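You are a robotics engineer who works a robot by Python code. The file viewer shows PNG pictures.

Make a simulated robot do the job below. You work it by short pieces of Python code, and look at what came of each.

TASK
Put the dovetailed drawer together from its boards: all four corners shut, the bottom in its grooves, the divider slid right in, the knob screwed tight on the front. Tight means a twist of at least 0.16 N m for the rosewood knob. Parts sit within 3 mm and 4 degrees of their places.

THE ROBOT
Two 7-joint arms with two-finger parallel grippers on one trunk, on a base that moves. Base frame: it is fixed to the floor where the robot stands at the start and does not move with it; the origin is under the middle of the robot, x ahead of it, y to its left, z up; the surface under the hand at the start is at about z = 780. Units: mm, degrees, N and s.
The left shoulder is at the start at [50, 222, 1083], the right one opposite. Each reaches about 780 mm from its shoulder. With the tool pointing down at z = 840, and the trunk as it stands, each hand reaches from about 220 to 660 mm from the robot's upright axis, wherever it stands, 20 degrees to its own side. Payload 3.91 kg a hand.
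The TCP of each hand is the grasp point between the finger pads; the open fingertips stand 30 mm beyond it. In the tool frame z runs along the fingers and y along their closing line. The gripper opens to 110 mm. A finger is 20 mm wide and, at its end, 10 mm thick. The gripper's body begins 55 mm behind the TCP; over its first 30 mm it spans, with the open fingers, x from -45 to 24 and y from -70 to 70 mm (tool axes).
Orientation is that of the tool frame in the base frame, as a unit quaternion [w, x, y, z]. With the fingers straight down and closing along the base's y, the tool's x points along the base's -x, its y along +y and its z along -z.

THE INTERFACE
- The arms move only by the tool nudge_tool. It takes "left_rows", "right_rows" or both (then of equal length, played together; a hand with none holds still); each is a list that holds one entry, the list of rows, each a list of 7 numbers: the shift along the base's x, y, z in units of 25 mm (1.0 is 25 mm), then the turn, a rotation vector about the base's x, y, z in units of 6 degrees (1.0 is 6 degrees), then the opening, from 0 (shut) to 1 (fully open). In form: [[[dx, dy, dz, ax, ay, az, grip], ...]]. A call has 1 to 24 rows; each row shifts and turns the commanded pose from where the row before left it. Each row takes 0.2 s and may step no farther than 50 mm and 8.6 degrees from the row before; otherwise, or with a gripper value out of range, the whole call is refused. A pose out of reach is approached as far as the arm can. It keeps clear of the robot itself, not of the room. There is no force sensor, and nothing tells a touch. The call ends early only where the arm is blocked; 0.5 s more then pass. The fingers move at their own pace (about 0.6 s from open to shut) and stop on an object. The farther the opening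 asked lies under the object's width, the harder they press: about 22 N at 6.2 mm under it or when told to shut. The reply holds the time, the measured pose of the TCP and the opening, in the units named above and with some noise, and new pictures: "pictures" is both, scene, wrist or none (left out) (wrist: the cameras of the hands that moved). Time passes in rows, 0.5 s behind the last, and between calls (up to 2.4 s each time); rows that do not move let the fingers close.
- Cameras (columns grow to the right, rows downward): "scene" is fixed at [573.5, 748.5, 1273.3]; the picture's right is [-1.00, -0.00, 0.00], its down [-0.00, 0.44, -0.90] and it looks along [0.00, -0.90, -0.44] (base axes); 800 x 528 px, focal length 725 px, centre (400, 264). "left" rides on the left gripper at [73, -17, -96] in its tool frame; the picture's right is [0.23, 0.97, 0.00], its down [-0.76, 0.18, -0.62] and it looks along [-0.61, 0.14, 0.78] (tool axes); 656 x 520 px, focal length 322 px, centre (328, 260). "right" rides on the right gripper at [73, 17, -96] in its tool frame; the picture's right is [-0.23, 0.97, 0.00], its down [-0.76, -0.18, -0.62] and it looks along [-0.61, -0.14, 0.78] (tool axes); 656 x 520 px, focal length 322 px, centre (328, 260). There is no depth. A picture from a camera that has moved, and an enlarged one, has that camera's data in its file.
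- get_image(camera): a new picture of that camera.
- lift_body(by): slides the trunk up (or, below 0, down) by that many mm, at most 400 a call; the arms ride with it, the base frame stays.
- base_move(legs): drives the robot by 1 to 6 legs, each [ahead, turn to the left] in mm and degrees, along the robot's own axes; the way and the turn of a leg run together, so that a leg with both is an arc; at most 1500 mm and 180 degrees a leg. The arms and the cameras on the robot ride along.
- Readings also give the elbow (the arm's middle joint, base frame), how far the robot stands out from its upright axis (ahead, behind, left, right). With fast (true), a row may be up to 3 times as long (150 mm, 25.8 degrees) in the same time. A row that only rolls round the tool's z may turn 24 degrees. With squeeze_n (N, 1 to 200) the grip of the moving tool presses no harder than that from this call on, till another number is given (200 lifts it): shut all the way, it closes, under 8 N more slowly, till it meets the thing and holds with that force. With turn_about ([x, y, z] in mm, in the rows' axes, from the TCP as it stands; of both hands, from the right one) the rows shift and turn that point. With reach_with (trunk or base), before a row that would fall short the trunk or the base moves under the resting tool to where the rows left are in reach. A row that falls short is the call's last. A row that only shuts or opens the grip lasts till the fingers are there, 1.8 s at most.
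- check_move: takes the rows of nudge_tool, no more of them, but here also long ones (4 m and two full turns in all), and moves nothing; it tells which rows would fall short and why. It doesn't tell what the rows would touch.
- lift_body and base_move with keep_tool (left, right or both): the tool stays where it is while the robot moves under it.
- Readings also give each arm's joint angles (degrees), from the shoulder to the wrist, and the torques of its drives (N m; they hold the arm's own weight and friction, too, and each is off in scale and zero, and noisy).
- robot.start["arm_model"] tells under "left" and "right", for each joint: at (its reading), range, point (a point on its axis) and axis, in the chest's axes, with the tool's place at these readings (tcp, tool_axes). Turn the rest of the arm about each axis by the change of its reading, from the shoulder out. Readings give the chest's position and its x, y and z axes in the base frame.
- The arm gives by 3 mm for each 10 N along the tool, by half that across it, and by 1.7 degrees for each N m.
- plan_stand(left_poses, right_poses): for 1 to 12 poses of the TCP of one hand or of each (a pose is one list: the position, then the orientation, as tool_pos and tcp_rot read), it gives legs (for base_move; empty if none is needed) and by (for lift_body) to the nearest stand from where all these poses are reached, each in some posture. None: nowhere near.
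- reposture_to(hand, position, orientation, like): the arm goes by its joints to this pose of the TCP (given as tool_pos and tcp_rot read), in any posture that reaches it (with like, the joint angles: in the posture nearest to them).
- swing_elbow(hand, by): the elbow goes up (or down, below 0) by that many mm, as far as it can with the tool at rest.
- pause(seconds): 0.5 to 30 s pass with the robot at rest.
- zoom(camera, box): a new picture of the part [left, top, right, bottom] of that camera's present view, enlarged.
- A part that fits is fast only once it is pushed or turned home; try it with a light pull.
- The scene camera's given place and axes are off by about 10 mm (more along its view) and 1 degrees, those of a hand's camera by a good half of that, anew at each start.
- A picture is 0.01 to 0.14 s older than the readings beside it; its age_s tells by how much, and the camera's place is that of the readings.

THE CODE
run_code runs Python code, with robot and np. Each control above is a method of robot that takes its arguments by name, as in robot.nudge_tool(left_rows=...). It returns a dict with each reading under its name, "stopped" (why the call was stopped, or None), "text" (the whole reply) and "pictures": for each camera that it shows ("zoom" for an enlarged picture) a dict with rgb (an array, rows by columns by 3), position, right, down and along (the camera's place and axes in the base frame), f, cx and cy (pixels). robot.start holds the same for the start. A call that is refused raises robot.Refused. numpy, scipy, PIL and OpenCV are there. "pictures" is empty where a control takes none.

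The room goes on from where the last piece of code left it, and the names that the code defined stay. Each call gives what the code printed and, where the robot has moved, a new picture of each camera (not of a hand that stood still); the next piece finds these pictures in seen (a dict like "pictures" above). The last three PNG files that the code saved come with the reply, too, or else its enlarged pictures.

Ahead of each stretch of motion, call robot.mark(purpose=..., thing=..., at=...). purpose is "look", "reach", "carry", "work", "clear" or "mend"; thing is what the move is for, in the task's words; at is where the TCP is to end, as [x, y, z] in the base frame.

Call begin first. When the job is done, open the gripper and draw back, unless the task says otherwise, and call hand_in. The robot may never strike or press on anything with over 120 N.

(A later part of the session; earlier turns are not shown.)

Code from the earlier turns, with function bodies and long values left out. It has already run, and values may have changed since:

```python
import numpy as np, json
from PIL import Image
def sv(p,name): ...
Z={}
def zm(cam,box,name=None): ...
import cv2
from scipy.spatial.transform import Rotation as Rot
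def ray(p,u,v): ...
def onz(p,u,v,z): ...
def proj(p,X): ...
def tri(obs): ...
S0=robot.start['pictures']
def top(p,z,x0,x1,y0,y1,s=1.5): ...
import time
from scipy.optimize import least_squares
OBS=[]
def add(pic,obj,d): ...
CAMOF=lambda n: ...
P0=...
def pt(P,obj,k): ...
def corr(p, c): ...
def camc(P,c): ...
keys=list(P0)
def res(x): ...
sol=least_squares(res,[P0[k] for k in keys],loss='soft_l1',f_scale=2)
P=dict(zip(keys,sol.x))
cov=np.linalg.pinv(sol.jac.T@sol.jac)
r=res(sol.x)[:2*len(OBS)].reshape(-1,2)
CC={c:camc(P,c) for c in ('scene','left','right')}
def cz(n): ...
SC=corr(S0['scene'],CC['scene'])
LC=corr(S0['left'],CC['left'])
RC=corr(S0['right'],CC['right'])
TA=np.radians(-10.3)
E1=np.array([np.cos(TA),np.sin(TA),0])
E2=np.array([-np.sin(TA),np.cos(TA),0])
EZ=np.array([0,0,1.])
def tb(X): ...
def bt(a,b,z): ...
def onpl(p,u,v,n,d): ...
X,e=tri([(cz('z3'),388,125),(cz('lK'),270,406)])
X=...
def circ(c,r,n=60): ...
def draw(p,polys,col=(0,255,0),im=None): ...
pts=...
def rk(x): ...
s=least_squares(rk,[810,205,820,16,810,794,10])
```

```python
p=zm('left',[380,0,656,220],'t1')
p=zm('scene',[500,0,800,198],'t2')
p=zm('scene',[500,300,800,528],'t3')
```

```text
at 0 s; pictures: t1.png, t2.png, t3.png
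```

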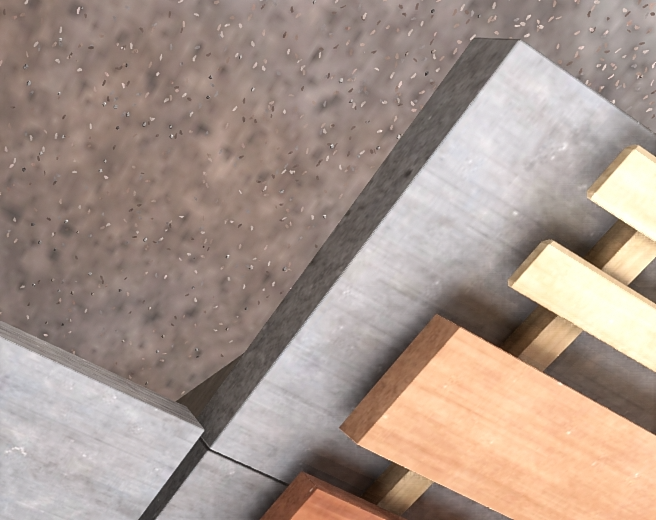

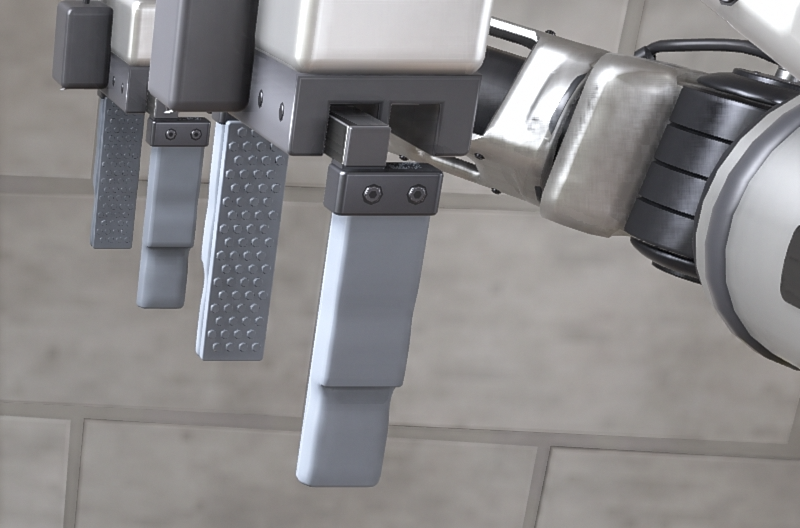

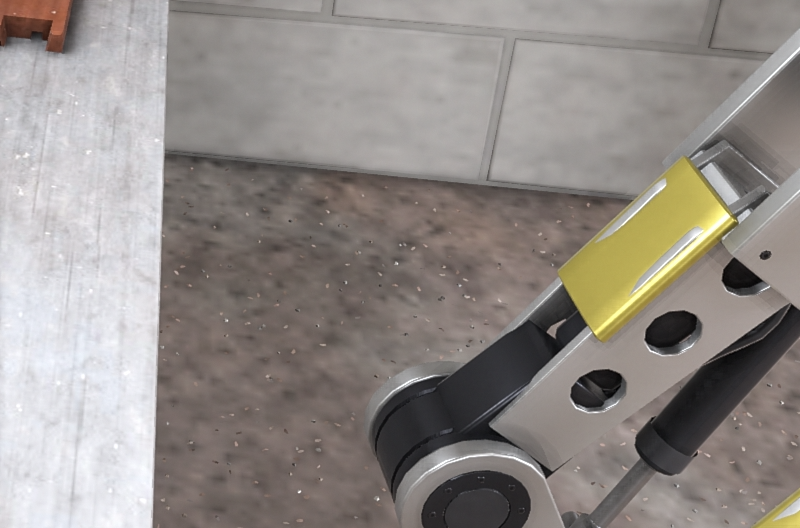

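```python
AM=robot.start['arm_model']
def fk(side,q,chestp,chestR=np.eye(3)):
    m=AM[side];R=np.eye(3);t=np.zeros(3);pts=[]
    for i in range(7):
        p=np.array(m['point'][i]);a=np.array(m['axis'][i]);a=a/np.linalg.norm(a)
        pts.append(R@p+t)
        Ri=Rot.from_rotvec(a*np.radians(q[i]-m['at'][i])).as_matrix()
        t=t+R@(p-Ri@p);R=R@Ri
    pos=R@np.array(m['tcp'])+t;Rt=R@np.array(m['tool_axes']).T
    return chestp+chestR@pos,chestR@Rt,chestp+np.array(pts)@chestR.T
def ik(side,pos,Rt,q0,chestp,chestR=np.eye(3),w=0.02):
    rg=np.array(AM[side]['range']);q0=np.clip(q0,rg[:,0]+.5,rg[:,1]-.5)
    def f(q):
        p,R,_=fk(side,q,chestp,chestR)
        return np.r_[p-pos,np.degrees(Rot.from_matrix(R@Rt.T).as_rotvec())*3,w*(q-q0)]
    s=least_squares(f,q0,bounds=(rg[:,0],rg[:,1]));return s.x,np.linalg.norm(s.fun[:3]),np.linalg.norm(s.fun[3:6])/3
def mkR(z,x):
    z=np.array(z,float);z/=np.linalg.norm(z);x=np.array(x,float);x=x-z*(x@z);x/=np.linalg.norm(x);return np.stack([x,np.cross(z,x),z],1)
def q2R(q):return Rot.from_quat([q[1],q[2],q[3],q[0]]).as_matrix()
def R2q(R):q=Rot.from_matrix(R).as_quat();return [q[3],q[0],q[1],q[2]]
def rv(ax,deg):ax=np.array(ax,float);return Rot.from_rotvec(ax/np.linalg.norm(ax)*np.radians(deg)).as_matrix()
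def interp(p0,R0,p1,R1,n):
    d=Rot.from_matrix(R1@R0.T).as_rotvec()
    return [(p0+(p1-p0)*t,Rot.from_rotvec(d*t).as_matrix()@R0) for t in np.linspace(0,1,n+1)[1:]]
def simpath(side,q,way,chestp,n=6,verbose=True):
    q=np.array(q,float);p,R,_=fk(side,q,chestp)
    for name,p1,R1 in way:
        worst=0
        for pp,RR in interp(p,R,np.array(p1,float),R1,n):
            q,e,er=ik(side,pp,RR,q,chestp);worst=max(worst,e+er)
        p,R=np.array(p1,float),R1
        if verbose:print(name,np.round(q),'err',round(e,1),round(er,1),'worst',round(worst,1),'elbow',tb(fk(side,q,chestp)[2][3]))
    return q
def dirs(ang):a=np.radians(ang);return np.array([np.cos(a),np.sin(a),0]),np.array([-np.sin(a),np.cos(a),0])
c,s_=np.cos,np.sin
def tiltR(U,th):  # tool points along U and down by th, camera up
    t=np.radians(th);return mkR(U*np.cos(t)-EZ*np.sin(t),EZ)
FX,FU=dirs(P['Fa']-180);KX,KU=dirs(P['Ka']-180);AX,AU=dirs(P['Aa'])
Fc=np.array([P['Fx'],P['Fy'],780]);Kc=np.array([P['Kx'],P['Ky'],780]);Ac=np.array([P['Ax'],P['Ay'],780])
th=35
RF=tiltR(FU,th);RK=tiltR(KU,th)
Rins=mkR(AU*np.sin(np.radians(th))-EZ*np.cos(np.radians(th)),-AU)
for cz_ in (1083,1020):
  ch=np.array([122,0,cz_]);print('chest',cz_)
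  for sg in (1,-1):
    print('roll',sg)
    Rmid=Rins@rv([0,0,1],sg*90)
    way=[('preF',Fc-FU*120+EZ*90,tiltR(FU,th)@rv([0,0,1],0)),('F',Fc-FU*75+EZ*27,RF),('mid',Fc+EZ*200+FU*50,Rmid),('insF',Ac-AU*135+EZ*160,Rins),('mid',Ac-AU*200+EZ*220,Rmid),('K',Kc-KU*75+EZ*27,RK),('mid',Kc+EZ*220-KX*150,Rmid),('insK',Ac+AU*90+EZ*160,Rins)]
    R0=q2R(robot.start['right_tcp_rot'])
    simpath('right',robot.start['right_joint angles'],[('y',Fc-FU*120+EZ*200,rv([0,0,1],-90 if sg>0 else -90)@R0)]+way,ch)
print(tb(onz(cz('t1'),519,40,780)),tb(onz(cz('t1'),178,402,0)),tb(onz(cz('t1'),243,353,0)))
```

```text
chest 1083
roll 1
y [ 96.  77. -76. 129. -76. 104. -36.] err 0.0 0.0 worst 0.0 elbow [ 344.2 -453.5 1096.1]
preF [  81.   99. -104.  118.  -39.   52.  -90.] err 0.0 0.0 worst 0.0 elbow [ 233.2 -485.2 1082.6]
F [  76.   88. -111.  116.  -36.   37.  -96.] err 0.0 0.0 worst 0.0 elbow [ 286.9 -475.5 1069.2]
mid [ 102.   65.  -92.  127.  -66.   62. -115.] err 0.0 0.0 worst 0.0 elbow [ 396.1 -418.3 1112.6]
insF [ 118.   36. -122.  119.  -90.   31. -172.] err 17.3 14.3 worst 31.6 elbow [ 460.4 -304.6 1193.2]
mid [  85.   49.  -69.  108.  -73.   75. -116.] err 0.0 0.0 worst 19.1 elbow [ 451.8 -360.8 1071. ]
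K [ 70.  13. -69.  19. -54.  70. -93.] err 0.0 0.0 worst 0.0 elbow [ 492.1 -188.4  989. ]
mid [  88.   28.  -74.   85.  -77.   74. -119.] err 0.0 0.0 worst 0.0 elbow [ 498.6 -259.4 1080.3]
insK [  98.    0.  -98.   83.  -90.   47. -172.] err 11.5 9.6 worst 21.0 elbow [ 496.3 -117.3 1121.2]
roll -1
y [ 96.  77. -76. 129. -76. 104. -36.] err 0.0 0.0 worst 0.0 elbow [ 344.2 -453.5 1096.1]
preF [  81.   99. -104.  118.  -39.   52.  -90.] err 0.0 0.0 worst 0.0 elbow [ 233.2 -485.2 1082.6]
F [  76.   88. -111.  116.  -36.   37.  -96.] err 0.0 0.0 worst 0.0 elbow [ 286.9 -475.5 1069.2]
mid [106.  64. -97. 127. -65.  60.  64.] err 0.0 0.0 worst 0.0 elbow [ 394.3 -418.3 1122. ]
insF [ 108.   39. -110.  106.  -63.   46.  152.] err 0.0 0.0 worst 0.0 elbow [ 470.5 -314.1 1151.1]
mid [104.  51. -93. 108. -62.  64.  59.] err 0.0 0.0 worst 0.0 elbow [ 441.5 -368.7 1130.3]
K [ 70.  14. -71.  19. -53.  70. -93.] err 0.1 0.0 worst 0.1 elbow [ 492.3 -188.9  989.8]
mid [104.  29. -97.  85. -59.  61.  56.] err 0.0 0.0 worst 0.0 elbow [ 489.9 -266.  1145.9]
insK [ 110.   -6. -115.   73.  -47.   39.  156.] err 0.0 0.0 worst 0.0 elbow [ 475.8  -91.7 1175.3]
chest 1020
roll 1
y [105.  73. -73. 124. -68. 113. -34.] err 0.0 0.0 worst 0.0 elbow [ 358.6 -443.9 1052.6]
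preF [ 90. 103. -98. 121. -41.  60. -77.] err 0.0 0.0 worst 0.0 elbow [ 215.1 -486.1 1017.1]
F [  84.   94. -107.  123.  -43.   44.  -82.] err 0.0 0.0 worst 0.0 elbow [ 258.2 -482.  1014.5]
mid [ 108.   62.  -86.  123.  -58.   70. -113.] err 0.0 0.0 worst 0.0 elbow [ 399.1 -412.3 1069.6]
insF [  94.   39.  -79.  116.  -90.   67. -172.] err 21.0 15.7 worst 36.7 elbow [ 478.2 -314.9 1038.9]
mid [  79.   40.  -48.  104.  -77.   93. -110.] err 0.0 0.0 worst 16.8 elbow [ 472.1 -324.4  987.2]
K [ 68.  19. -51.  36. -74.  74. -78.] err 0.0 0.0 worst 0.0 elbow [ 490.3 -219.2  926. ]
mid [  86.   21.  -56.   80.  -84.   90. -115.] err 0.0 0.0 worst 0.0 elbow [ 504.3 -228.8 1009.7]
insK [  99.    1.  -87.   82.  -90.   58. -172.] err 13.2 10.5 worst 23.8 elbow [ 495.6 -118.8 1065.2]
roll -1
y [105.  73. -73. 124. -68. 113. -34.] err 0.0 0.0 worst 0.0 elbow [ 358.6 -443.9 1052.6]
preF [ 90. 103. -98. 121. -41.  60. -77.] err 0.0 0.0 worst 0.0 elbow [ 215.1 -486.1 1017.1]
F [  84.   94. -107.  123.  -43.   44.  -82.] err 0.0 0.0 worst 0.0 elbow [ 258.2 -482.  1014.5]
mid [113.  63. -91. 123. -57.  68.  66.] err 0.0 0.0 worst 0.0 elbow [ 395.4 -413.1 1079.1]
insF [ 115.   38. -108.  105.  -55.   52.  151.] err 0.0 0.0 worst 0.0 elbow [ 459.9 -314.9 1119.4]
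mid [110.  49. -90. 104. -56.  71.  60.] err 0.0 0.0 worst 0.0 elbow [ 440.6 -361.5 1092. ]
K [ 74.  22. -72.  36. -54.  68. -80.] err 0.0 0.0 worst 0.0 elbow [ 495.4 -229.5  947.7]
mid [109.  27. -93.  80. -56.  69.  57.] err 0.0 0.0 worst 0.0 elbow [ 485.  -258.9 1108.1]
insK [ 116.   -5. -111.   71.  -44.   46.  156.] err 0.0 0.0 worst 0.0 elbow [ 466.2  -97.  1140.7]
Traceback (most recent call last):
  File "code13", line 52, in <module>
    print(tb(onz(cz('t1'),519,40,780)),tb(onz(cz('t1'),178,402,0)),tb(onz(cz('t1'),243,353,0)))
                 ~~^^^^^^
  File "code10", line 4, in cz
    def cz(n):return corr(Z[n],CC[CAMOF(n)])
                                  ~~~~~^^^
  File "code9", line 22, in <lambda>
    CAMOF=lambda n:{'s':'scene','l':'left','r':'right'}.get(n[0]) or {'z1':'scene','z2':'scene','z3':'scene','z4':'right','z5':'right','z6':'left','z7':'left','z8':'scene','z9':'scene','a1':'scene','a2':'scene','a3':'right'}[n]
                                                                     ~~~~~~~~~~~~~~~~~~~~~~~~~~~~~~~~~~~~~~~~~~~~~~~~~~~~~~~~~~~~~~~~~~~~~~~~~~~~~~~~~~~~~~~~~~~~~~~~~~~~~~~~~~~~~~~~~~~~~~~~~~~~~~~~~~~~~~~~~~~~~~~~~~~~~~~~~~~^^^
KeyError: 't1'
at 0 s; pictures: none, as the robot has not moved
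```

```python
PIC={}   # name -> (camera, picture)
for n,p in Z.items():
    try: PIC[n]=(CAMOF(n),p)
    except KeyError: pass
def zoomp(cam,box,name,save=True):
    p=robot.zoom(camera=cam,box=[float(b) for b in box])['pictures']['zoom'];PIC[name]=(cam,p);Z[name]=p
    if save:sv(p,name+'.png')
    return p
def cz(n):return corr(PIC[n][1],CC[PIC[n][0]])
for n in ('lK','rD','sSill'): PIC[n]=({'l':'left','r':'right','s':'scene'}[n[0]],Z[n])
LOG=[]
def rep(r,short=False):
    global LAST
    LAST=r;LOG.append({k:v for k,v in r.items() if k!='pictures'})
    print('t',r['t'],'stopped',r['stopped'],'chest',r['chest position'])
    for s in ('left','right'):
        p=np.array(r[s+'_tool_pos']);R=q2R(r[s+'_tcp_rot'])
        e=''
        if s in CMD:e='dpos %s drot %s'%(p-CMD[s][0],np.round(np.degrees(Rot.from_matrix(R@CMD[s][1].T).as_rotvec()),1))
        print(' ',s,p,'w',r[s+'_grip_width'],e,'\n     q',r[s+'_joint angles'],'tq',r[s+'_joint torques'])
CMD={}
KN=np.array([804.9,208.9,794.1])
robot.mark(purpose='reach',thing='knob',at=[798,209,833])
r=robot.base_move(legs=[[130,0]])
rep(r);print(r['text'])
```

```text
t 1.5 stopped None chest [131.6, -0.1, 1082.7]
  left [ 524.   188.9 1125.2] w 110.1  
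     q [115.1, 42.8, -77.9, 97.8, 114.4, -115.2, 62.7] tq [10.67, -1.87, 4.14, -2.18, 0.04, -0.15, -0.01]
  right [ 487.3 -191.8 1073.6] w 109.9  
     q [101.8, 48.0, -67.0, 113.3, -68.4, 115.2, -108.2] tq [9.29, -0.1, 4.86, -1.22, 0.04, -0.06, 0.02]
t: 1.5
left_tool_pos: [524.0, 188.9, 1125.2]
left_tcp_rot: [-0.001, 0.0, 1.0, 0.001]
left_grip_width: 110.1
left_joint angles: [115.1, 42.8, -77.9, 97.8, 114.4, -115.2, 62.7]
left_joint torques: [10.67, -1.87, 4.14, -2.18, 0.04, -0.15, -0.01]
left_elbow: [391.7, 405.5, 1185.8]
right_tool_pos: [487.3, -191.8, 1073.6]
right_tcp_rot: [0.0, 0.0, 1.0, -0.001]
right_grip_width: 109.9
right_joint angles: [101.8, 48.0, -67.0, 113.3, -68.4, 115.2, -108.2]
right_joint torques: [9.29, -0.1, 4.86, -1.22, 0.04, -0.06, 0.02]
right_elbow: [388.8, -431.8, 1135.0]
trunk travel left (down, up): [-325.0, 157.0]
robot x, y, heading: [129.9, -1.8, 0.1]
stands out: [439.0, 293.0, 477.0, 499.0]
chest position: [131.6, -0.1, 1082.7]
chest axes: [[1.0, 0.0, -0.0003], [0.0, 1.0, 0.0], [0.0003, 0.0, 1.0]]
at 2 s; pictures: scene, right, left
```

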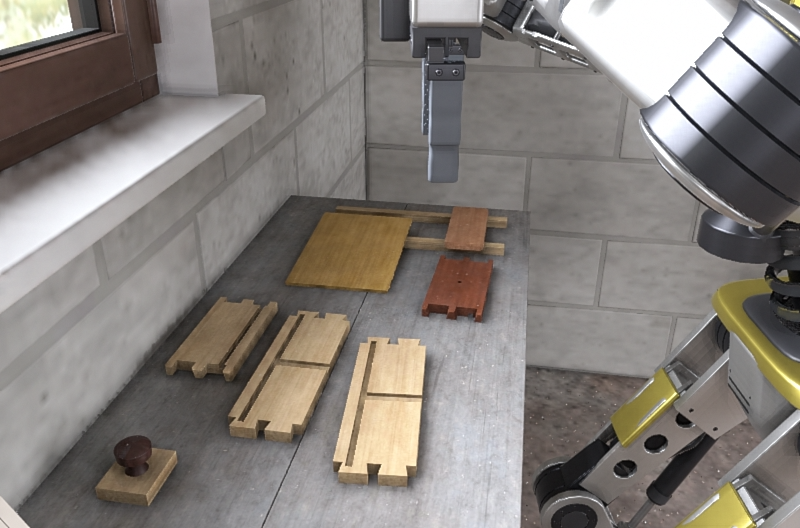

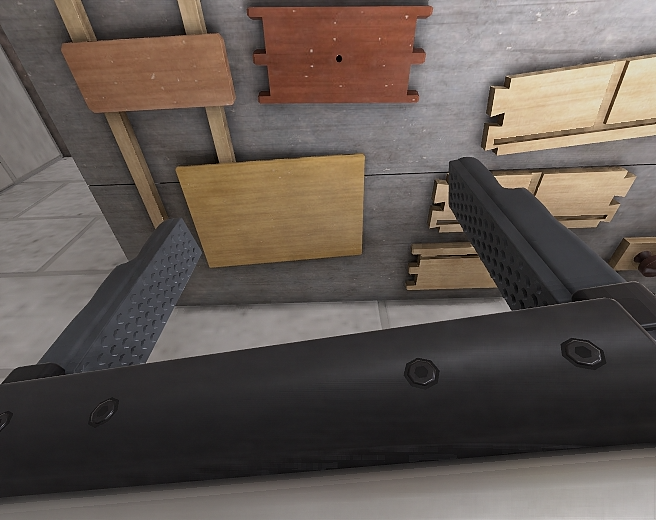

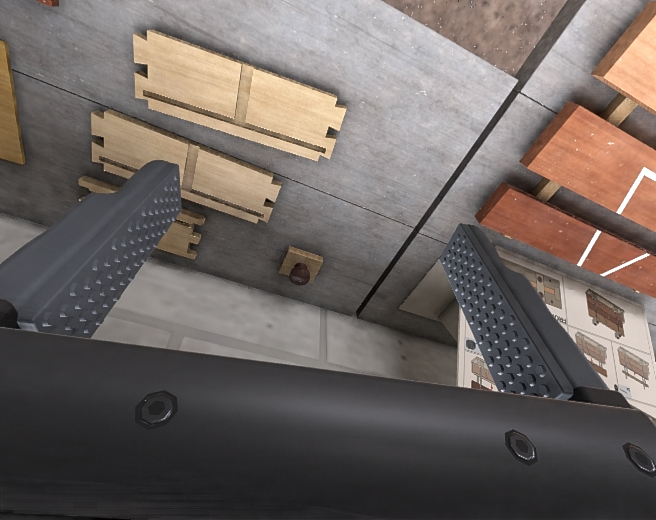

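```python
lib=r'''
import numpy as np, cv2
from scipy.spatial.transform import Rotation as Rot
from scipy.spatial import ConvexHull
from scipy.optimize import least_squares
from scipy.ndimage import map_coordinates, gaussian_filter
def hull(pts):
    e=ConvexHull(np.array(pts,float)).equations;return np.unique(np.round(e,6),axis=0)
def box(u0,u1,w0,w1,h0,h1):return [(u,w,h) for u in (u0,u1) for w in (w0,w1) for h in (h0,h1)]
def side_model(D,solids=False):
    H,T,L,S=D['H'],D['T'],D['L'],D['S'];a1,a2,b1,b2=D['a1'],D['a2'],D['b1'],D['b2']
    a3,a4,b3,b4=H-a2,H-a1,H-b2,H-b1;g1,g2,ge,gd,dw,dd=D['g1'],D['g2'],D['ge'],D['gd'],D['dw'],D['dd']
    if solids:
        So=[box(-S,S,0,H,0,T-gd),box(-S,S,0,g1,T-gd,T),box(dw,S,g2,H,T-gd,T),box(-S,-dw,g2,H,T-gd,T)]
        for s in (1,-1):
            for (p,q,r,t) in ((b1,b2,a1,a2),(b3,b4,a3,a4)):
                So.append([(s*u,w,h) for u,w in ((S,p),(S,q),(L,r),(L,t)) for h in (0,T)])
        return [np.array(x,float)-[0,H/2,0] for x in So]
    E=[]
    for s in (1,-1):
        o=[(S,0),(S,b1),(L,a1),(L,a2),(S,b2),(S,b3),(L,a3),(L,a4),(S,b4),(S,H)]
        for h in (0,T):
            for i in range(9):E.append([(s*o[i][0],o[i][1],h),(s*o[i+1][0],o[i+1][1],h)])
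        for i in (0,2,3,6,7,9):E.append([(s*o[i][0],o[i][1],0),(s*o[i][0],o[i][1],T)])
        E+=[[(s*dw,H,T),(s*S,H,T)],[(s*dw,g2,T),(s*ge,g2,T)],[(s*dw,g2,T),(s*dw,H,T)],[(s*ge,g1,T),(s*ge,g2,T)],[(s*dw,g2,T-dd),(s*dw,H,T-dd)]]
    E+=[[(-S,0,0),(S,0,0)],[(-S,0,T),(S,0,T)],[(-S,H,0),(S,H,0)],[(-ge,g1,T),(ge,g1,T)]]
    return np.array(E,float)-[0,H/2,0]
def pin_model(D,solids=False):
    H,T,Q=D['H'],D['TP'],D['Q'];PL=D['PL'];C=Q+D['PC'];o1,o2,i1,i2=D['o1'],D['o2'],D['i1'],D['i2'];g1,g2,gd=D['g1'],D['g2'],D['gd']
    pins=[((0,o1),(0,i1)),((o2,H-o2),(i2,H-i2)),((H-o1,H),(H-i1,H))]
    if solids:
        So=[box(-Q,Q,0,H,0,T-gd),box(-Q,Q,0,g1,T-gd,T),box(-Q,Q,g2,H,T-gd,T)]
        for s in (1,-1):
            for o,i in pins:So.append([(s*u,w,h) for u in (Q,Q+PL) for w,h in ((o[0],0),(o[1],0),(i[0],T),(i[1],T))])
        return [np.array(x,float)-[0,H/2,0] for x in So]
    E=[[(-C,w,h),(C,w,h)] for w in (0,H) for h in (0,T)]+[[(-Q,g,T),(Q,g,T)] for g in (g1,g2)]
    for s in (1,-1):
        q=s*Q;c=s*C
        E+=[[(q,o1,0),(q,o2,0)],[(q,H-o2,0),(q,H-o1,0)],[(q,g2,T),(q,i2,T)],[(q,H-i2,T),(q,H-i1,T)]]
        for w in (o1,o2,H-o2,H-o1):E.append([(q,w,0),(c,w,0)])
        for w in (i1,i2,H-i2,H-i1):E.append([(q,w,T),(c,w,T)])
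    return np.array(E,float)-[0,H/2,0]
def slab(Lh,Wh,T,cu,cw,solids):
    if solids:return [np.array(box(-Lh,Lh,-Wh,Wh,0,T),float)]
    return np.array([[(s*Lh,-Wh+cw,h),(s*Lh,Wh-cw,h)] for s in (1,-1) for h in (0,T)]+[[(-Lh+cu,s*Wh,h),(Lh-cu,s*Wh,h)] for s in (1,-1) for h in (0,T)],float)
def bot_model(D,solids=False):
    Lh,Wh,T,cw,ch=D['BL'],D['BW'],D['BT'],D['Bcw'],D['Bch']
    if solids:return [np.array([(u,s*w,h) for u in (-Lh,Lh) for s in (1,-1) for w,h in ((Wh-cw,0),(Wh-cw,T),(Wh,ch),(Wh,T-ch))],float)]
    return np.array([[(s*Lh,-Wh+cw,h),(s*Lh,Wh-cw,h)] for s in (1,-1) for h in (0,T)]+[[(-Lh+3,s*Wh,h),(Lh-3,s*Wh,h)] for s in (1,-1) for h in (ch,T-ch)],float)
def div_model(D,solids=False):
    Lh,Wh,T,cw,ch,cu=D['DL'],D['DW'],D['DT'],D['Dcw'],D['Dch'],D['Dcu']
    if solids:return [np.array([(t*u,s*w,h) for t in (1,-1) for s in (1,-1) for u,w,h in ((Lh,Wh-cw,0),(Lh,Wh-cw,T),(Lh-cu,Wh,ch),(Lh-cu,Wh,T-ch))],float)]
    return np.array([[(s*Lh,-Wh+cw,h),(s*Lh,Wh-cw,h)] for s in (1,-1) for h in (0,T)]+[[(-Lh+cu+2,s*Wh,h),(Lh-cu-2,s*Wh,h)] for s in (1,-1) for h in (ch,T-ch)],float)
MODEL={'A':side_model,'B':side_model,'F':pin_model,'K':pin_model,'M':bot_model,'D':div_model}
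def grip_solids(w,m=2.):
    So=[]
    for s in (1,-1):
        So.append(box(-10-m,10+m,s*(w/2-m/2),s*(w/2+11+m),0,30+m));So.append(box(-12-m,12+m,s*(w/2-m/2),s*(w/2+16+m),-55,10))
    So.append(box(-45-m,24+m,-62,62,-85,-53+m))
    return [np.array(x,float) for x in So]
def occluded(o,X,hulls,eps=0.35):
    d=o-X;n=np.linalg.norm(d,axis=1,keepdims=True);d=d/n;occ=np.zeros(len(X),bool)
    for h in hulls:
        num=-(X@h[:,:3].T+h[:,3]+0.12);den=d@h[:,:3].T
        with np.errstate(divide='ignore',invalid='ignore'):t=num/den
        t0=np.max(np.where(den<-1e-9,t,-1e9),1);t1=np.min(np.where(den>1e-9,t,1e9),1)
        par=np.any((np.abs(den)<=1e-9)&(num<0),1)
        occ|=(~par)&(np.maximum(t0,eps)<np.minimum(t1,n[:,0]-25))
    return occ
def projm(C,X):
    Y=(X-C['position'])@np.stack([C['right'],C['down'],C['along']],1)
    return np.stack([C['cx']+C['f']*Y[...,0]/Y[...,2],C['cy']+C['f']*Y[...,1]/Y[...,2]],-1),Y[...,2]
_G={}
def smooth(name,p):
    if name not in _G or _G[name][0] is not p['rgb']:
        _G[name]=(p['rgb'],gaussian_filter(np.log(np.asarray(p['rgb'],np.float32)+25)*100,(0.8,0.8,0)))
        if len(_G)>80:_G.pop(next(iter(_G)))
    return _G[name][1]
def samples(C,Ew,hulls,shape,step=14):
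    uv,z=projm(C,Ew);ei=[];tt=[]
    for i in range(len(Ew)):
        if z[i].min()<15:
            if z[i].max()<15:continue
            n=60
        else:
            l=np.linalg.norm(uv[i,1]-uv[i,0])
            if l<10:continue
            n=int(min(120,max(1,l/step)))
        t=(np.arange(n)+1)/(n+1);ei+=[i]*n;tt+=list(t)
    ei=np.array(ei,int);tt=np.array(tt)
    if len(ei)==0:return ei,tt
    X=Ew[ei,0]*(1-tt[:,None])+Ew[ei,1]*tt[:,None];p,z=projm(C,X)
    ok=(z>15)&(p[:,0]>8)&(p[:,1]>8)&(p[:,0]<shape[1]-8)&(p[:,1]<shape[0]-8)
    ei,tt,X=ei[ok],tt[ok],X[ok]
    ok=~occluded(C['position'],X,hulls)
    return ei[ok],tt[ok]
def search(img,C,Ew,ei,tt,R,gmin=2.0):
    X=Ew[ei,0]*(1-tt[:,None])+Ew[ei,1]*tt[:,None];dX=Ew[ei,1]-Ew[ei,0];dX/=np.linalg.norm(dX,axis=1,keepdims=True)
    p,_=projm(C,X);tg=projm(C,X+dX*0.1)[0]-p;tg/=np.linalg.norm(tg,axis=1,keepdims=True);nr=np.stack([-tg[:,1],tg[:,0]],1)
    s=np.arange(-R-1.5,R+1.51,0.5);k=np.array([-4,-2,0,2,4.])
    Q=p[:,None,None]+s[None,:,None,None]*nr[:,None,None]+k[None,None,:,None]*tg[:,None,None]-0.5
    V=np.stack([map_coordinates(img[...,c],[Q[...,1],Q[...,0]],order=1,mode='nearest').mean(2) for c in range(3)],-1)
    d=(V[:,2:]-V[:,:-2]);m=d.mean(-1,keepdims=True);g=np.sqrt(m[...,0]**2+4*((d-m)**2).mean(-1));s=s[1:-1]
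    pk=(g[:,1:-1]>=g[:,:-2])&(g[:,1:-1]>=g[:,2:]);sc=np.where(pk,np.minimum(g[:,1:-1],20)*np.exp(-0.5*(s[1:-1]/(R*0.8))**2),0)
    j=sc.argmax(1)+1;i=np.arange(len(j));a,b,c=g[i,j-1],g[i,j],g[i,j+1]
    off=s[j]+0.5*np.clip(0.5*(a-c)/(a-2*b+c-1e-9),-1,1)
    ok=(b>gmin)&(sc.max(1)>0)
    return ok,p+nr*off[:,None],nr,b
'''
open('fitlib.py','w').write(lib);exec(lib)
MOUNT={}
for sd in ('left','right'):
    for rr,pp in ((robot.start,S0[sd]),(r,seen[sd])):
        Rt=q2R(rr[sd+'_tcp_rot']);Rc=np.stack([pp['right'],pp['down'],pp['along']],1)
        pf,Rf,_=fk(sd,rr[sd+'_joint angles'],np.array(rr['chest position']),np.array(rr['chest axes']).T)
        print(sd,pp['position'],Rt.T@(pp['position']-np.array(rr[sd+'_tool_pos'])),np.round(Rt.T@Rc,4).T.tolist(),pf)
zoomp('right',[235,0,445,120],'r1F',0);zoomp('right',[470,40,656,190],'r1A',0);zoomp('right',[395,160,545,300],'r1B',0);zoomp('right',[520,150,656,280],'r1C',0)
zoomp('right',[165,135,380,290],'r1M',0);zoomp('right',[50,10,250,130],'r1D',0)
zoomp('left',[120,20,250,130],'l1A',0);zoomp('left',[230,60,360,170],'l1A2',0);zoomp('left',[80,95,200,205],'l1B',0);zoomp('left',[160,140,310,265],'l1B2',0);zoomp('left',[250,225,355,305],'l1N')
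zoomp('right',[380,260,560,340],'r1W')
```

```text
left [ 320.7  172.8 1220.5] [ 72.2 -17.2 -96.2] [[0.2281, 0.9736, 0.003], [-0.7607, 0.18, -0.6237], [-0.6078, 0.1399, 0.7817]] [ 393.2  189.5 1125.4]
left [ 450.3  172.6 1220.8] [ 73.9 -16.1 -95.5] [[0.2276, 0.9738, 0.0013], [-0.7613, 0.1787, -0.6233], [-0.6072, 0.1409, 0.782]] [ 524.2  190.2 1124.4]
right [ 283.3 -174.1 1169.9] [ 71.2  17.5 -96.6] [[-0.2281, 0.9736, -0.0029], [-0.7615, -0.1803, -0.6225], [-0.6066, -0.1397, 0.7826]] [ 355.5 -193.2 1073.9]
right [ 413.4 -174.4 1168.7] [ 73.9  17.2 -95.1] [[-0.2267, 0.9739, -0.0019], [-0.7618, -0.1786, -0.6226], [-0.6068, -0.1396, 0.7825]] [ 486.2 -192.4 1073. ]
at 2 s; pictures: l1N.png, r1W.png
```

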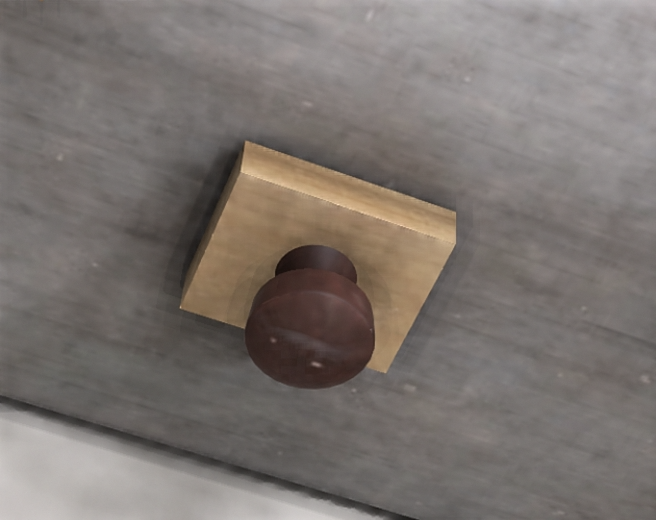

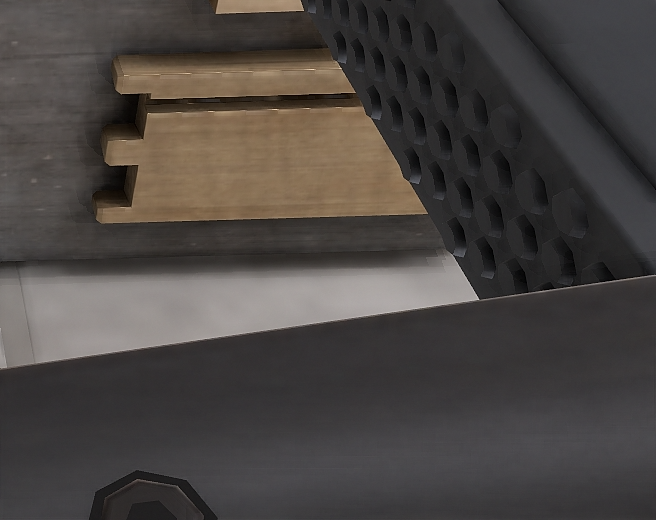

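```python
lib2=r'''
def nomount(sd):
    s=-1 if sd=='left' else 1
    rt=np.array([-s*0.2281,0.9736,0]);al=np.array([-0.6069,-s*0.1422,0.7820]);rt/=np.linalg.norm(rt);al-=rt*(al@rt);al/=np.linalg.norm(al)
    return np.array([73.02,s*17.11,-96.]),np.stack([rt,np.cross(al,rt),al],1)
def toolpose(r,sd,pic=None):
    p=np.array(r[sd+'_tool_pos'],float);R=q2R(r[sd+'_tcp_rot'])
    if pic is None:return p,R
    mp,mR=nomount(sd);Rc=Rot.from_matrix(np.stack([pic['right'],pic['down'],pic['along']],1)).as_matrix()
    R2=Rc@mR.T;Rm=Rot.from_rotvec(0.3*Rot.from_matrix(R@R2.T).as_rotvec()).as_matrix()@R2
    p2=np.array(pic['position'])-Rm@mp
    return 0.4*p+0.6*p2,Rm
def rvec(v):return Rot.from_rotvec(np.radians(v)).as_matrix()
class World:
    def __init__(s):
        s.V={};s.prior={};s.pose={};s.T={};s.pics={};s.meas={};s.state={}
    def par(s,k,v,sig=None,mean=None):
        s.V[k]=float(v)
        if sig:s.prior[k]=(float(v if mean is None else mean),sig)
        else:s.prior.pop(k,None)
    def vec(s,k,n=6,V=None):V=V or s.V;return np.array([V[f'{k}.{i}'] for i in range(n)])
    def addtime(s,tid,r,state):
        s.state[tid]=dict(state)
        for sd in ('left','right'):
            pic=robot.get_image(camera=sd)['pictures'][sd] if not isinstance(r.get('pp'),dict) else r['pp'][sd]
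            s.T[tid,sd]=toolpose(r,sd,pic)+(r[sd+'_grip_width'],)
            for i in range(6):s.par(f'n{tid}{sd}.{i}',0,0.45 if i<3 else 0.06)
    def tool(s,tid,sd,V=None):
        p,R,_=s.T[tid,sd];n=s.vec(f'n{tid}{sd}',6,V);return p+n[:3],rvec(n[3:])@R
    def cam(s,name,V=None):
        cam,tid,p=s.pics[name];c=s.vec(cam,6,V)
        if cam=='scene':pos=np.array(p['position'],float);R=Rot.from_matrix(np.stack([p['right'],p['down'],p['along']],1)).as_matrix()
        else:
            tp,tR=s.tool(tid,cam,V);mp,mR=nomount(cam);pos=tp+tR@mp;R=tR@mR
        pos=pos+R@c[:3];R=R@rvec(c[3:])
        return dict(position=pos,right=R[:,0],down=R[:,1],along=R[:,2],f=p['f'],cx=p['cx'],cy=p['cy'],rgb=p['rgb'])
    def flat(s,key,x,y,ang,flip=False):
        s.pose[key]=('flat',flip)
        for i,v in enumerate((x,y,ang)):s.par(f'{key}.{i}',v)
    def free(s,key,t,R,hand=None,sp=10,sr=5):
        s.pose[key]=('free',np.array(t,float),np.array(R),hand)
        for i in range(6):s.par(f'{key}.{i}',0,sp if i<3 else sr)
    def get(s,key,tid=None,V=None,local=False):
        V=V or s.V;d=s.pose[key]
        if d[0]=='flat':
            x,y,a=s.vec(key,3,V);R=rvec([0,0,a]);z=V['zt']
            if d[1]:R=R@np.diag([1,-1,-1.]);z+=V['TP'] if key[0] in 'FK' else V['T']
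            return np.array([x,y,z]),R
        v=s.vec(key,6,V);t=d[1]+d[2]@v[:3];R=d[2]@rvec(v[3:])
        if d[3] and not local:
            p,Rt=s.tool(tid,d[3],V);return p+Rt@t,Rt@R
        return t,R
    def edges(s,key,tid,V=None):
        t,R=s.get(key,tid,V);return MODEL[key[0]](V or s.V)@R.T+t
    def hulls(s,name):
        cam,tid,p=s.pics[name];Hs=[]
        for key in s.state[tid].values():
            t,R=s.get(key,tid);Hs+=[hull(x@R.T+t) for x in MODEL[key[0]](s.V,True)]
        for sd in ('left','right'):
            t,R=s.tool(tid,sd);Hs+=[hull(x@R.T+t) for x in grip_solids(s.T[tid,sd][2])]
        return Hs+EXTRA
    def measure(s,names,R,parts=None,Rmm=None,step=14):
        for name in names:
            cam,tid,p=s.pics[name];C=s.cam(name);Hs=s.hulls(name);img=smooth(name,p);out={}
            for key in s.state[tid].values():
                if parts and key[0] not in parts:continue
                Ew=s.edges(key,tid);ei,tt=samples(C,Ew,Hs,img.shape,step)
                if len(ei)<3:continue
                mmpx=np.linalg.norm(Ew[ei].mean((0,1))-C['position'])/C['f']
                ok,q,nr,g=search(img,C,Ew,ei,tt,R if Rmm is None else float(np.clip(Rmm/mmpx,2,40)))
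                if ok.sum()>2:out[key]=(ei[ok],tt[ok],q[ok],nr[ok],np.clip(g[ok]/8,0.3,1))
            s.meas[name]=out
    def resid(s,name,V=None,cache=None):
        cam,tid,p=s.pics[name];C=s.cam(name,V);out={}
        for key,(ei,tt,q,nr,w) in s.meas[name].items():
            ck=(key,tid if (s.pose[key][0]=='free' and s.pose[key][3]) else None)
            if cache is not None and ck in cache:Ew=cache[ck]
            else:
                Ew=s.edges(key,tid,V)
                if cache is not None:cache[ck]=Ew
            X=Ew[ei,0]*(1-tt[:,None])+Ew[ei,1]*tt[:,None]
            out[key]=((projm(C,X)[0]-q)*nr).sum(1)
        return out
    def solve(s,names,free,it=3,c=1.0,sig=2.0):
        keys=[k for k in s.V if k in free or k.split('.')[0] in free];names=[n for n in names if s.meas.get(n)]
        w0=np.concatenate([m[4] for n in names for m in s.meas[n].values()])
        sizes=[sum(len(m[0]) for m in s.meas[n].values()) for n in names];ofs=np.r_[0,np.cumsum(sizes)]
        def dep(k,n):
            g=k.split('.')[0];cam,tid,p=s.pics[n]
            if g in ('scene','left','right'):return g==cam
            if '.' in k and g[0]=='n':return g in (f'n{tid}left',f'n{tid}right')
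            if '.' in k:return g in s.meas[n]
            return True
        def f(V,ns):
            ca={};return [np.concatenate(list(s.resid(n,V,ca).values())) for n in ns]
        for _ in range(it):
            r0=f(s.V,names);J=np.zeros((ofs[-1],len(keys)))
            for j,k in enumerate(keys):
                V=dict(s.V);V[k]+=0.01;idx=[i for i,n in enumerate(names) if dep(k,n)]
                for i,rr in zip(idx,f(V,[names[i] for i in idx])):J[ofs[i]:ofs[i+1],j]=(rr-r0[i])/0.01
            r0=np.concatenate(r0);pw=np.array([1/s.prior[k][1]**2 if k in s.prior else 1e-4 for k in keys]);pd=np.array([s.V[k]-s.prior[k][0] if k in s.prior else 0 for k in keys])
            dx=np.zeros(len(keys))
            for cc in (4*c,2*c,c,c,c,c):
                w=w0**2/(1+((r0+J@dx)/cc)**2)/sig**2
                A=J.T@(J*w[:,None])+np.diag(pw);dx=-np.linalg.solve(A,J.T@(w*r0)+pw*pd)
            for j,k in enumerate(keys):s.V[k]+=dx[j]
        cov=np.linalg.inv(A);s.sd=dict(zip(keys,np.sqrt(np.diag(cov))));s.cov=(keys,cov)
        rr=r0+J@dx;return len(rr),round(float(np.median(np.abs(rr))),2),round(float((np.abs(rr)<1.5).mean()),2)
    def show(s,name,out=None,pts=True):
        cam,tid,p=s.pics[name];C=s.cam(name);im=np.asarray(p['rgb']).astype(np.uint8).copy();Hs=s.hulls(name)
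        for key in s.state[tid].values():
            Ew=s.edges(key,tid);ei,tt=samples(C,Ew,Hs,im.shape,6)
            if len(ei):
                X=Ew[ei,0]*(1-tt[:,None])+Ew[ei,1]*tt[:,None]
                for u in projm(C,X)[0]-0.5:cv2.circle(im,tuple(int(a) for a in np.round(u*16)),12,(0,255,0),-1,cv2.LINE_AA,4)
        if out:Image.fromarray(im).save(out)
        return im
    def rep(s,groups):
        for g in groups:
            ks=[k for k in s.V if k==g or k.split('.')[0]==g]
            print(g,' '.join('%.2f(%.2f)'%(s.V[k],s.sd.get(k,0)) for k in ks),end='; ' if len(ks)==1 else '\n')
        print()
'''
open('fitlib2.py','w').write(lib2);exec(lib2)
EXTRA=[]
W=World()
for k,v in dict(zt=780,H=80.9,T=13.7,L=121.7,S=107.25,a1=7.45,a2=35.4,b1=9.7,b2=33.1,g1=12.5,g2=19.7,ge=113.2,gd=5,dw=6.83,dd=4.7,TP=13.8,Q=72,PL=13.7,PC=10,o1=7.1,o2=35.6,i1=9.4,i2=33.4,
   BL=112,BW=76,BT=6,Bcw=2.5,Bch=1.5,DL=75.5,DW=30.3,DT=12.7,Dcw=4,Dch=2,Dcu=4).items():W.par(k,v,3 if k in('zt','H','L','S','Q','BL','BW','DL') else 1)
for c_,sp,sr in (('scene',8,0.7),('left',4,0.4),('right',4,0.4)):
    for i in range(6):W.par(f'{c_}.{i}',CC[c_][i],sp*(1.5 if i==2 else 1) if i<3 else sr,0)
W.flat('A0',P['Ax'],P['Ay'],90+P['Aa']);W.flat('B0',P['Bx'],P['By'],90+P['Ba'])
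W.flat('F0',P['Fx'],P['Fy'],90+P['Fa']-180,True);W.flat('K0',P['Kx'],P['Ky'],-90+P['Ka']-180)
u_=bt(0,224,-20.5);u_/=np.linalg.norm(u_);w_=-E1;h_=np.cross(u_,w_)
W.free('M0',bt(662.7,-174,795.3)-6*h_,np.stack([u_,w_,h_],1))
W.free('D0',bt(490,-275.5,794),np.stack([E2,-E1,EZ],1))
STATE={k:k+'0' for k in 'ABFKMD'}
W.addtime(0,dict(robot.start,pp=S0),STATE);W.addtime(1,r,STATE)
for n,(cam,p) in PIC.items():W.pics[n]=(cam,1 if n[:2] in('r1','l1') else 0,p)
N0=[n for n in W.pics if n not in ('z3','z7','sSill','lK','l1N')]
DIMS=['zt','H','T','L','S','a1','a2','b1','b2','g1','g2','ge','dw','dd','TP','Q','o1','o2','i1','i2']
t0=time.time()
for R_ in (7,4,3):
    W.measure(N0,R_,'ABFK')
    print(W.solve(N0,DIMS+['scene','left','right','A0','B0','F0','K0','n0left','n0right','n1left','n1right'],it=1),time.time()-t0)
W.rep(DIMS+['scene','left','right','A0','B0','F0','K0','n0left','n0right','n1left','n1right'])
W.show('z2','o1.png');W.show('r1M','o2.png');W.show('r1D','o3.png');
```

```text
(5085, 0.25, 0.84) 2.4997291564941406
(5023, 0.25, 0.91) 3.72481107711792
(5004, 0.24, 0.92) 4.9189794063568115
zt 780.01(2.32); H 81.37(0.27); T 13.90(0.07); L 121.77(0.39); S 107.34(0.35); a1 7.47(0.07); a2 35.73(0.14); b1 9.99(0.13); b2 33.24(0.17); g1 12.68(0.05); g2 19.76(0.07); ge 113.24(0.38); dw 6.67(0.04); dd 4.67(0.07); TP 13.74(0.09); Q 72.07(0.24); o1 7.11(0.15); o2 36.08(0.18); i1 9.59(0.15); i2 33.59(0.19); scene 9.45(3.59) -5.97(2.42) -5.08(3.73) -0.16(0.03) 1.04(0.15) 0.27(0.08)
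left 1.53(2.83) -0.11(2.54) 5.84(2.92) 0.18(0.08) -0.03(0.12) 0.39(0.14)
right -1.42(2.88) 1.56(2.59) 1.31(2.97) 0.00(0.08) 0.07(0.12) -0.11(0.14)
A0 569.99(3.07) 96.34(2.82) 84.83(0.17)
B0 676.75(3.15) 30.52(2.89) 79.33(0.17)
F0 463.04(3.15) -175.98(2.86) 77.35(0.17)
K0 774.12(3.27) -43.51(2.99) -100.71(0.17)
n0left -0.23(0.39) 0.11(0.39) 0.29(0.36) -0.02(0.05) 0.01(0.05) -0.01(0.05)
n0right 0.36(0.39) -0.23(0.38) -0.26(0.37) -0.02(0.05) 0.01(0.05) 0.06(0.05)
n1left 0.25(0.39) -0.08(0.39) -0.31(0.36) 0.02(0.05) -0.01(0.05) 0.01(0.05)
n1right -0.34(0.39) 0.21(0.38) 0.26(0.37) 0.02(0.05) -0.01(0.05) -0.05(0.05)
at 2 s; pictures: o1.png, o2.png, o3.png
```

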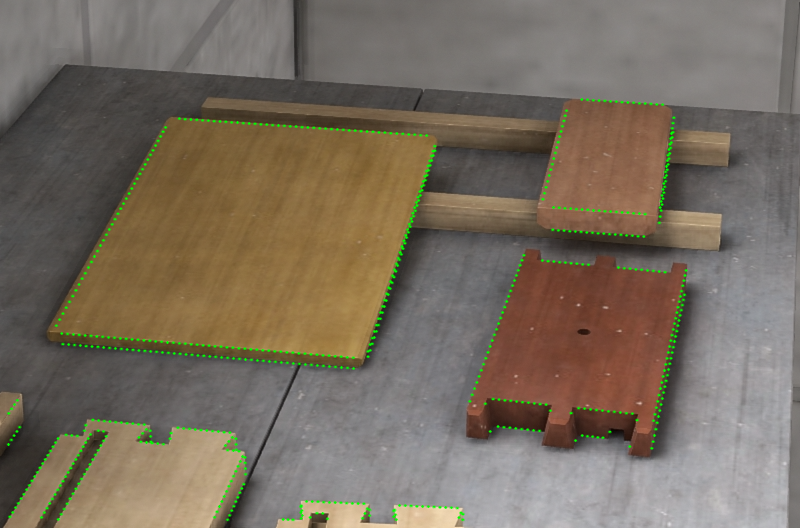

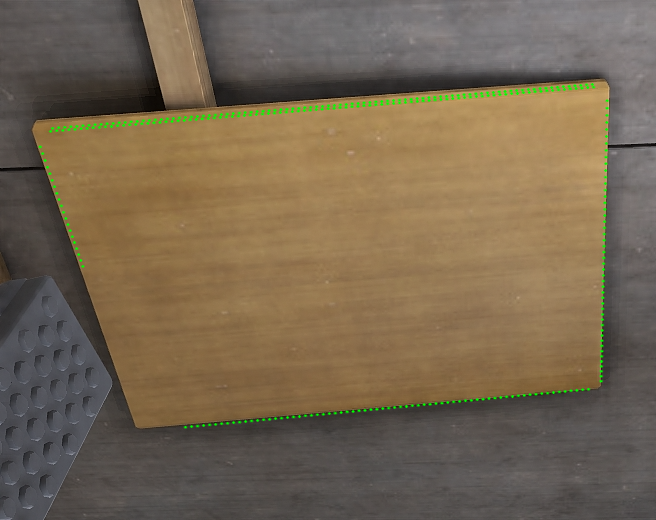

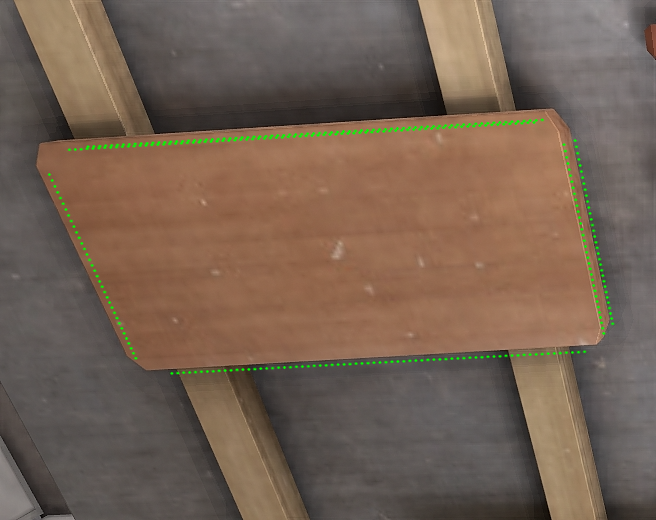

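```python
for R_ in (12,7,4,3):
    W.measure(N0,R_,'MD');W.solve(N0,['M0','D0','BL','BW','BT','DL','DW','DT'],it=1)
W.rep(['M0','D0','BL','BW','BT','DL','DW','DT'])
lib3=r'''
def rows_for(sd,way,smooth_=True,vmax=40.,wmax=8.0):
    """way: list of (pos,R,grip[,nrows]); returns list of poses per row"""
    p,R,g=CMD[sd];seq=[(p,R,g)]
    for w in way:
        p1=p if w[0] is None else np.array(w[0],float);R1=R if w[1] is None else w[1];g1=g if w[2] is None else w[2]
        d=Rot.from_matrix(R1@R.T).as_rotvec()
        n=w[3] if len(w)>3 else max(1,int(np.ceil(max(np.linalg.norm(p1-p)/vmax,np.degrees(np.linalg.norm(d))/wmax))))
        for t in np.linspace(0,1,n+1)[1:]:seq.append((p+(p1-p)*t,Rot.from_rotvec(d*t).as_matrix()@R,g+(g1-g)*t))
        p,R,g=p1,R1,g1
    if smooth_:
        s=[seq[0]]+seq+[seq[-1]]*2;out=[]
        for i in range(1,len(s)-1):
            a,b,c=s[i-1],s[i],s[i+1]
            d=0.25*(Rot.from_matrix(a[1]@b[1].T).as_rotvec()+Rot.from_matrix(c[1]@b[1].T).as_rotvec())
            out.append((0.25*a[0]+0.5*b[0]+0.25*c[0],Rot.from_rotvec(d).as_matrix()@b[1],b[2]))
        return out
    return seq[1:]
def torows(cur,seq):
    p,R,g=cur;rows=[]
    for p1,R1,g1 in seq:
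        rows.append([float(x) for x in np.r_[(p1-p)/25,np.degrees(Rot.from_matrix(R1@R.T).as_rotvec())/6,np.clip(g1/110,0,1)]]);p,R=p1,R1
    return rows
def pad(seqs):
    n=max(len(s) for s in seqs.values())
    return {k:s+[s[-1]]*(n-len(s)) for k,s in seqs.items()}
def check(**seqs):
    seqs=pad(seqs);n=len(next(iter(seqs.values())));k=int(np.ceil(n/24));idx=list(range(n-1,-1,-k))[::-1]
    r=robot.check_move(**{sd+'_rows':[torows(CMD[sd],[s[i] for i in idx])] for sd,s in seqs.items()});print(n,'rows:',r['text']);return r
def play(seqs,quiet=False,**kw):
    seqs=pad(seqs);n=len(next(iter(seqs.values())));k=int(np.ceil(n/24));cuts=np.linspace(0,n,k+1).round().astype(int)
    for a,b in zip(cuts[:-1],cuts[1:]):
        r=robot.nudge_tool(**{sd+'_rows':[torows(CMD[sd],s[a:b])] for sd,s in seqs.items()},**kw)
        for sd,s in seqs.items():CMD[sd]=s[b-1]
        if r['stopped']:
            print('STOPPED',r['text'])
            for sd in seqs:CMD[sd]=(np.array(r[sd+'_tool_pos'],float),q2R(r[sd+'_tcp_rot']),CMD[sd][2])
            break
    if quiet:
        global LAST
        LAST=r;LOG.append({k:v for k,v in r.items() if k!='pictures'})
    else:rep(r)
    return r
TID=[1]
def stamp():
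    TID[0]+=1;W.addtime(TID[0],LAST,STATE);return TID[0]
def shot(cam,X,name=None,margin=12,save=False,minw=None):
    """zoom on the 3D points X"""
    tid=TID[0];full=dict(S0['scene']) if cam=='scene' else dict(f=322.4,cx=328.,cy=260.,rgb=None)
    W.pics['_t']=(cam,tid,full);C=W.cam('_t');del W.pics['_t'];uv,z=projm(C,np.atleast_2d(np.array(X,float)));uv=uv[z>10]
    Wd,Hd=(800,528) if cam=='scene' else (656,520)
    if len(uv)==0:return None
    lo=np.maximum(uv.min(0)-margin,0);hi=np.minimum(uv.max(0)+margin,[Wd,Hd])
    if (hi-lo).min()<5:return None
    w=min(Wd,max(hi[0]-lo[0],(hi[1]-lo[1])*Wd/Hd,minw or Wd/6));h=w*Hd/Wd;c=(lo+hi)/2
    x0=np.clip(c[0]-w/2,0,Wd-w);y0=np.clip(c[1]-h/2,0,Hd-h)
    name=f'{cam[0]}{tid}_{name or len(W.pics)}'
    p=robot.zoom(camera=cam,box=[int(round(v)) for v in (x0,y0,x0+w,y0+h)])['pictures']['zoom'];W.pics[name]=(cam,tid,p)
    if save:sv(p,name+'.png')
    return name
def shotpart(cam,part,split=1,save=False):
    key=STATE[part];Ew=W.edges(key,TID[0]).reshape(-1,3);t,R=W.get(key,TID[0]);u=(Ew-t)@R[:,0];out=[]
    if split==1:out=[shot(cam,Ew,part,save=save)]
    else:
        loc=(Ew-t)@R;ed=np.linspace(u.min(),u.max(),split+1)
        for i in range(split):
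            X=np.array(box(ed[i],ed[i+1],loc[:,1].min(),loc[:,1].max(),loc[:,2].min(),loc[:,2].max()))@R.T+t
            out.append(shot(cam,X,part+str(i),margin=8,save=save))
    return [o for o in out if o]
def full(cam):
    name=f'{cam[0]}{TID[0]}_full';W.pics[name]=(cam,TID[0],robot.get_image(camera=cam)['pictures'][cam]);return name
'''
open('movelib.py','w').write(lib3);exec(lib3)
for sd in ('left','right'):
    p_,R_=W.tool(1,sd);CMD[sd]=(p_,R_,110.);print(sd,p_)
def C_(n):return W.cam(n)
def fitknob():
    def rk(x):
        r=[]
        for n,d in pts.items():
            for k,(z,rad) in dict(top=(x[2],x[3]),low=(x[4],x[3]),base=(x[5],x[6])).items():
                for u,v in d.get(k,[]): r.append(np.linalg.norm(onz(C_(n),u,v,z)[:2]-x[:2])-rad)
        return r
    s=least_squares(rk,[810,205,820,16,810,794,10]);print(s.x,np.std(s.fun));return s.x
kx=fitknob()
KH=np.array([kx[0],kx[1],(kx[2]+kx[4])/2])
kd=dirs(-5)[0];tk=np.radians(20)
RN=mkR(kd*np.sin(tk)-EZ*np.cos(tk),-kd)
pN=KH-18*RN[:,2]
tF,RF_=W.get('F0');FU=RF_[:,0];Fc=np.array([tF[0],tF[1],W.V['zt']])
TH=42
RF=tiltR(FU,TH);pF=Fc-FU*84+EZ*(2.5+30*np.sin(np.radians(TH))+10*np.cos(np.radians(TH)))
sl=rows_for('left',[(pN-RN[:,2]*65,RN,70,15)])
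sr=rows_for('right',[(pF+EZ*70,RF,110,15)])
check(left=sl,right=sr)
check(left=sl+[(pN,RN,70)],right=sr+[(pF,RF,110)]);
```

```text
M0 -0.64(0.13) -1.23(0.09) 1.05(0.15) -0.05(0.09) -0.07(0.06) -0.34(0.05)
D0 -2.17(0.12) -1.87(0.08) -0.03(0.16) -0.10(0.29) -0.03(0.11) 0.33(0.10)
BL 112.98(0.14); BW 77.25(0.09); BT 4.75(0.14); DL 76.83(0.12); DW 30.91(0.08); DT 11.52(0.19); 
left [ 523.7  189.4 1124.6]
right [ 486.4 -191.4 1073.3]
[807.5 208.9 820.5  17.  811.9 794.6  11.1] 0.34998470525908293
17 rows: every row is in reach
18 rows: every row is in reach
at 2 s; pictures: scene
```

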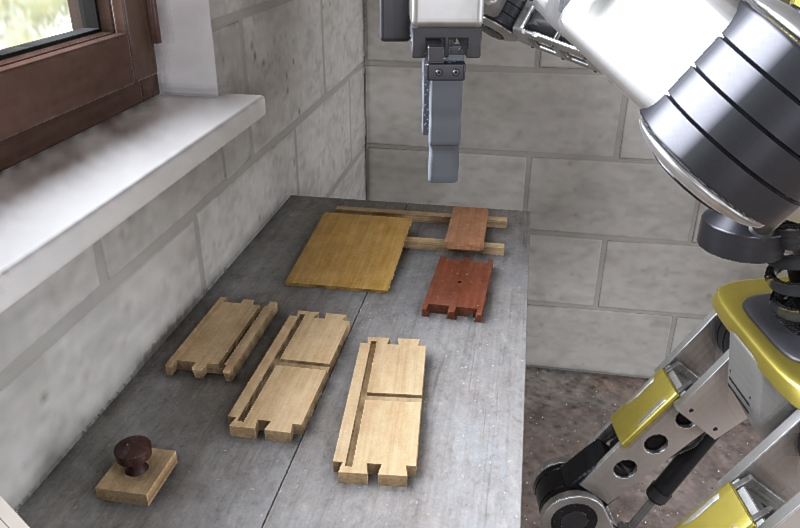

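```python
robot.mark(purpose='reach',thing='knob (left hand) and front (right hand)',at=[float(x) for x in pN])
r=play(dict(left=sl,right=sr))
tid=stamp()
N2=shotpart('right','F',2)+shotpart('right','A',2)+shotpart('right','B',2)+shotpart('right','K')+shotpart('left','B')+shotpart('left','K')+shotpart('left','A')
nk=shot('left',circ(KH,40),'knob',save=True)
print(N2,nk)
pr=W.tool(tid,'right')[0]
shot('scene',np.array(box(-90,90,-150,50,-40,200))+pr,'rh',save=True)
pl=W.tool(tid,'left')[0]
shot('scene',np.array(box(-140,60,-60,60,-100,220))+pl,'lh',save=True)
```

```text
t 7.0 stopped None chest [132.6, -0.4, 1083.2]
  left [777.9 213.5 894.2] w 70.0 dpos [-1.3  2.1 -0. ] drot [0.2 0.1 0.1] 
     q [91.9, 27.8, -96.3, 57.8, 85.3, -68.5, 26.9] tq [15.54, -1.48, 4.34, -0.8, -0.01, 0.06, -0.03]
  right [ 444.5 -258.9  880.8] w 109.9 dpos [-0.1 -1.   0.8] drot [ 0.1 -0.2  0.1] 
     q [78.4, 97.4, -95.9, 126.6, -53.0, 48.5, -70.6] tq [3.5, 1.69, 5.17, 1.03, 0.56, -0.28, 0.05]
['r2_F0', 'r2_F1', 'l2_K'] l2_knob
at 7 s; pictures: scene, right, left, l2_knob.png, s2_rh.png, s2_lh.png
```

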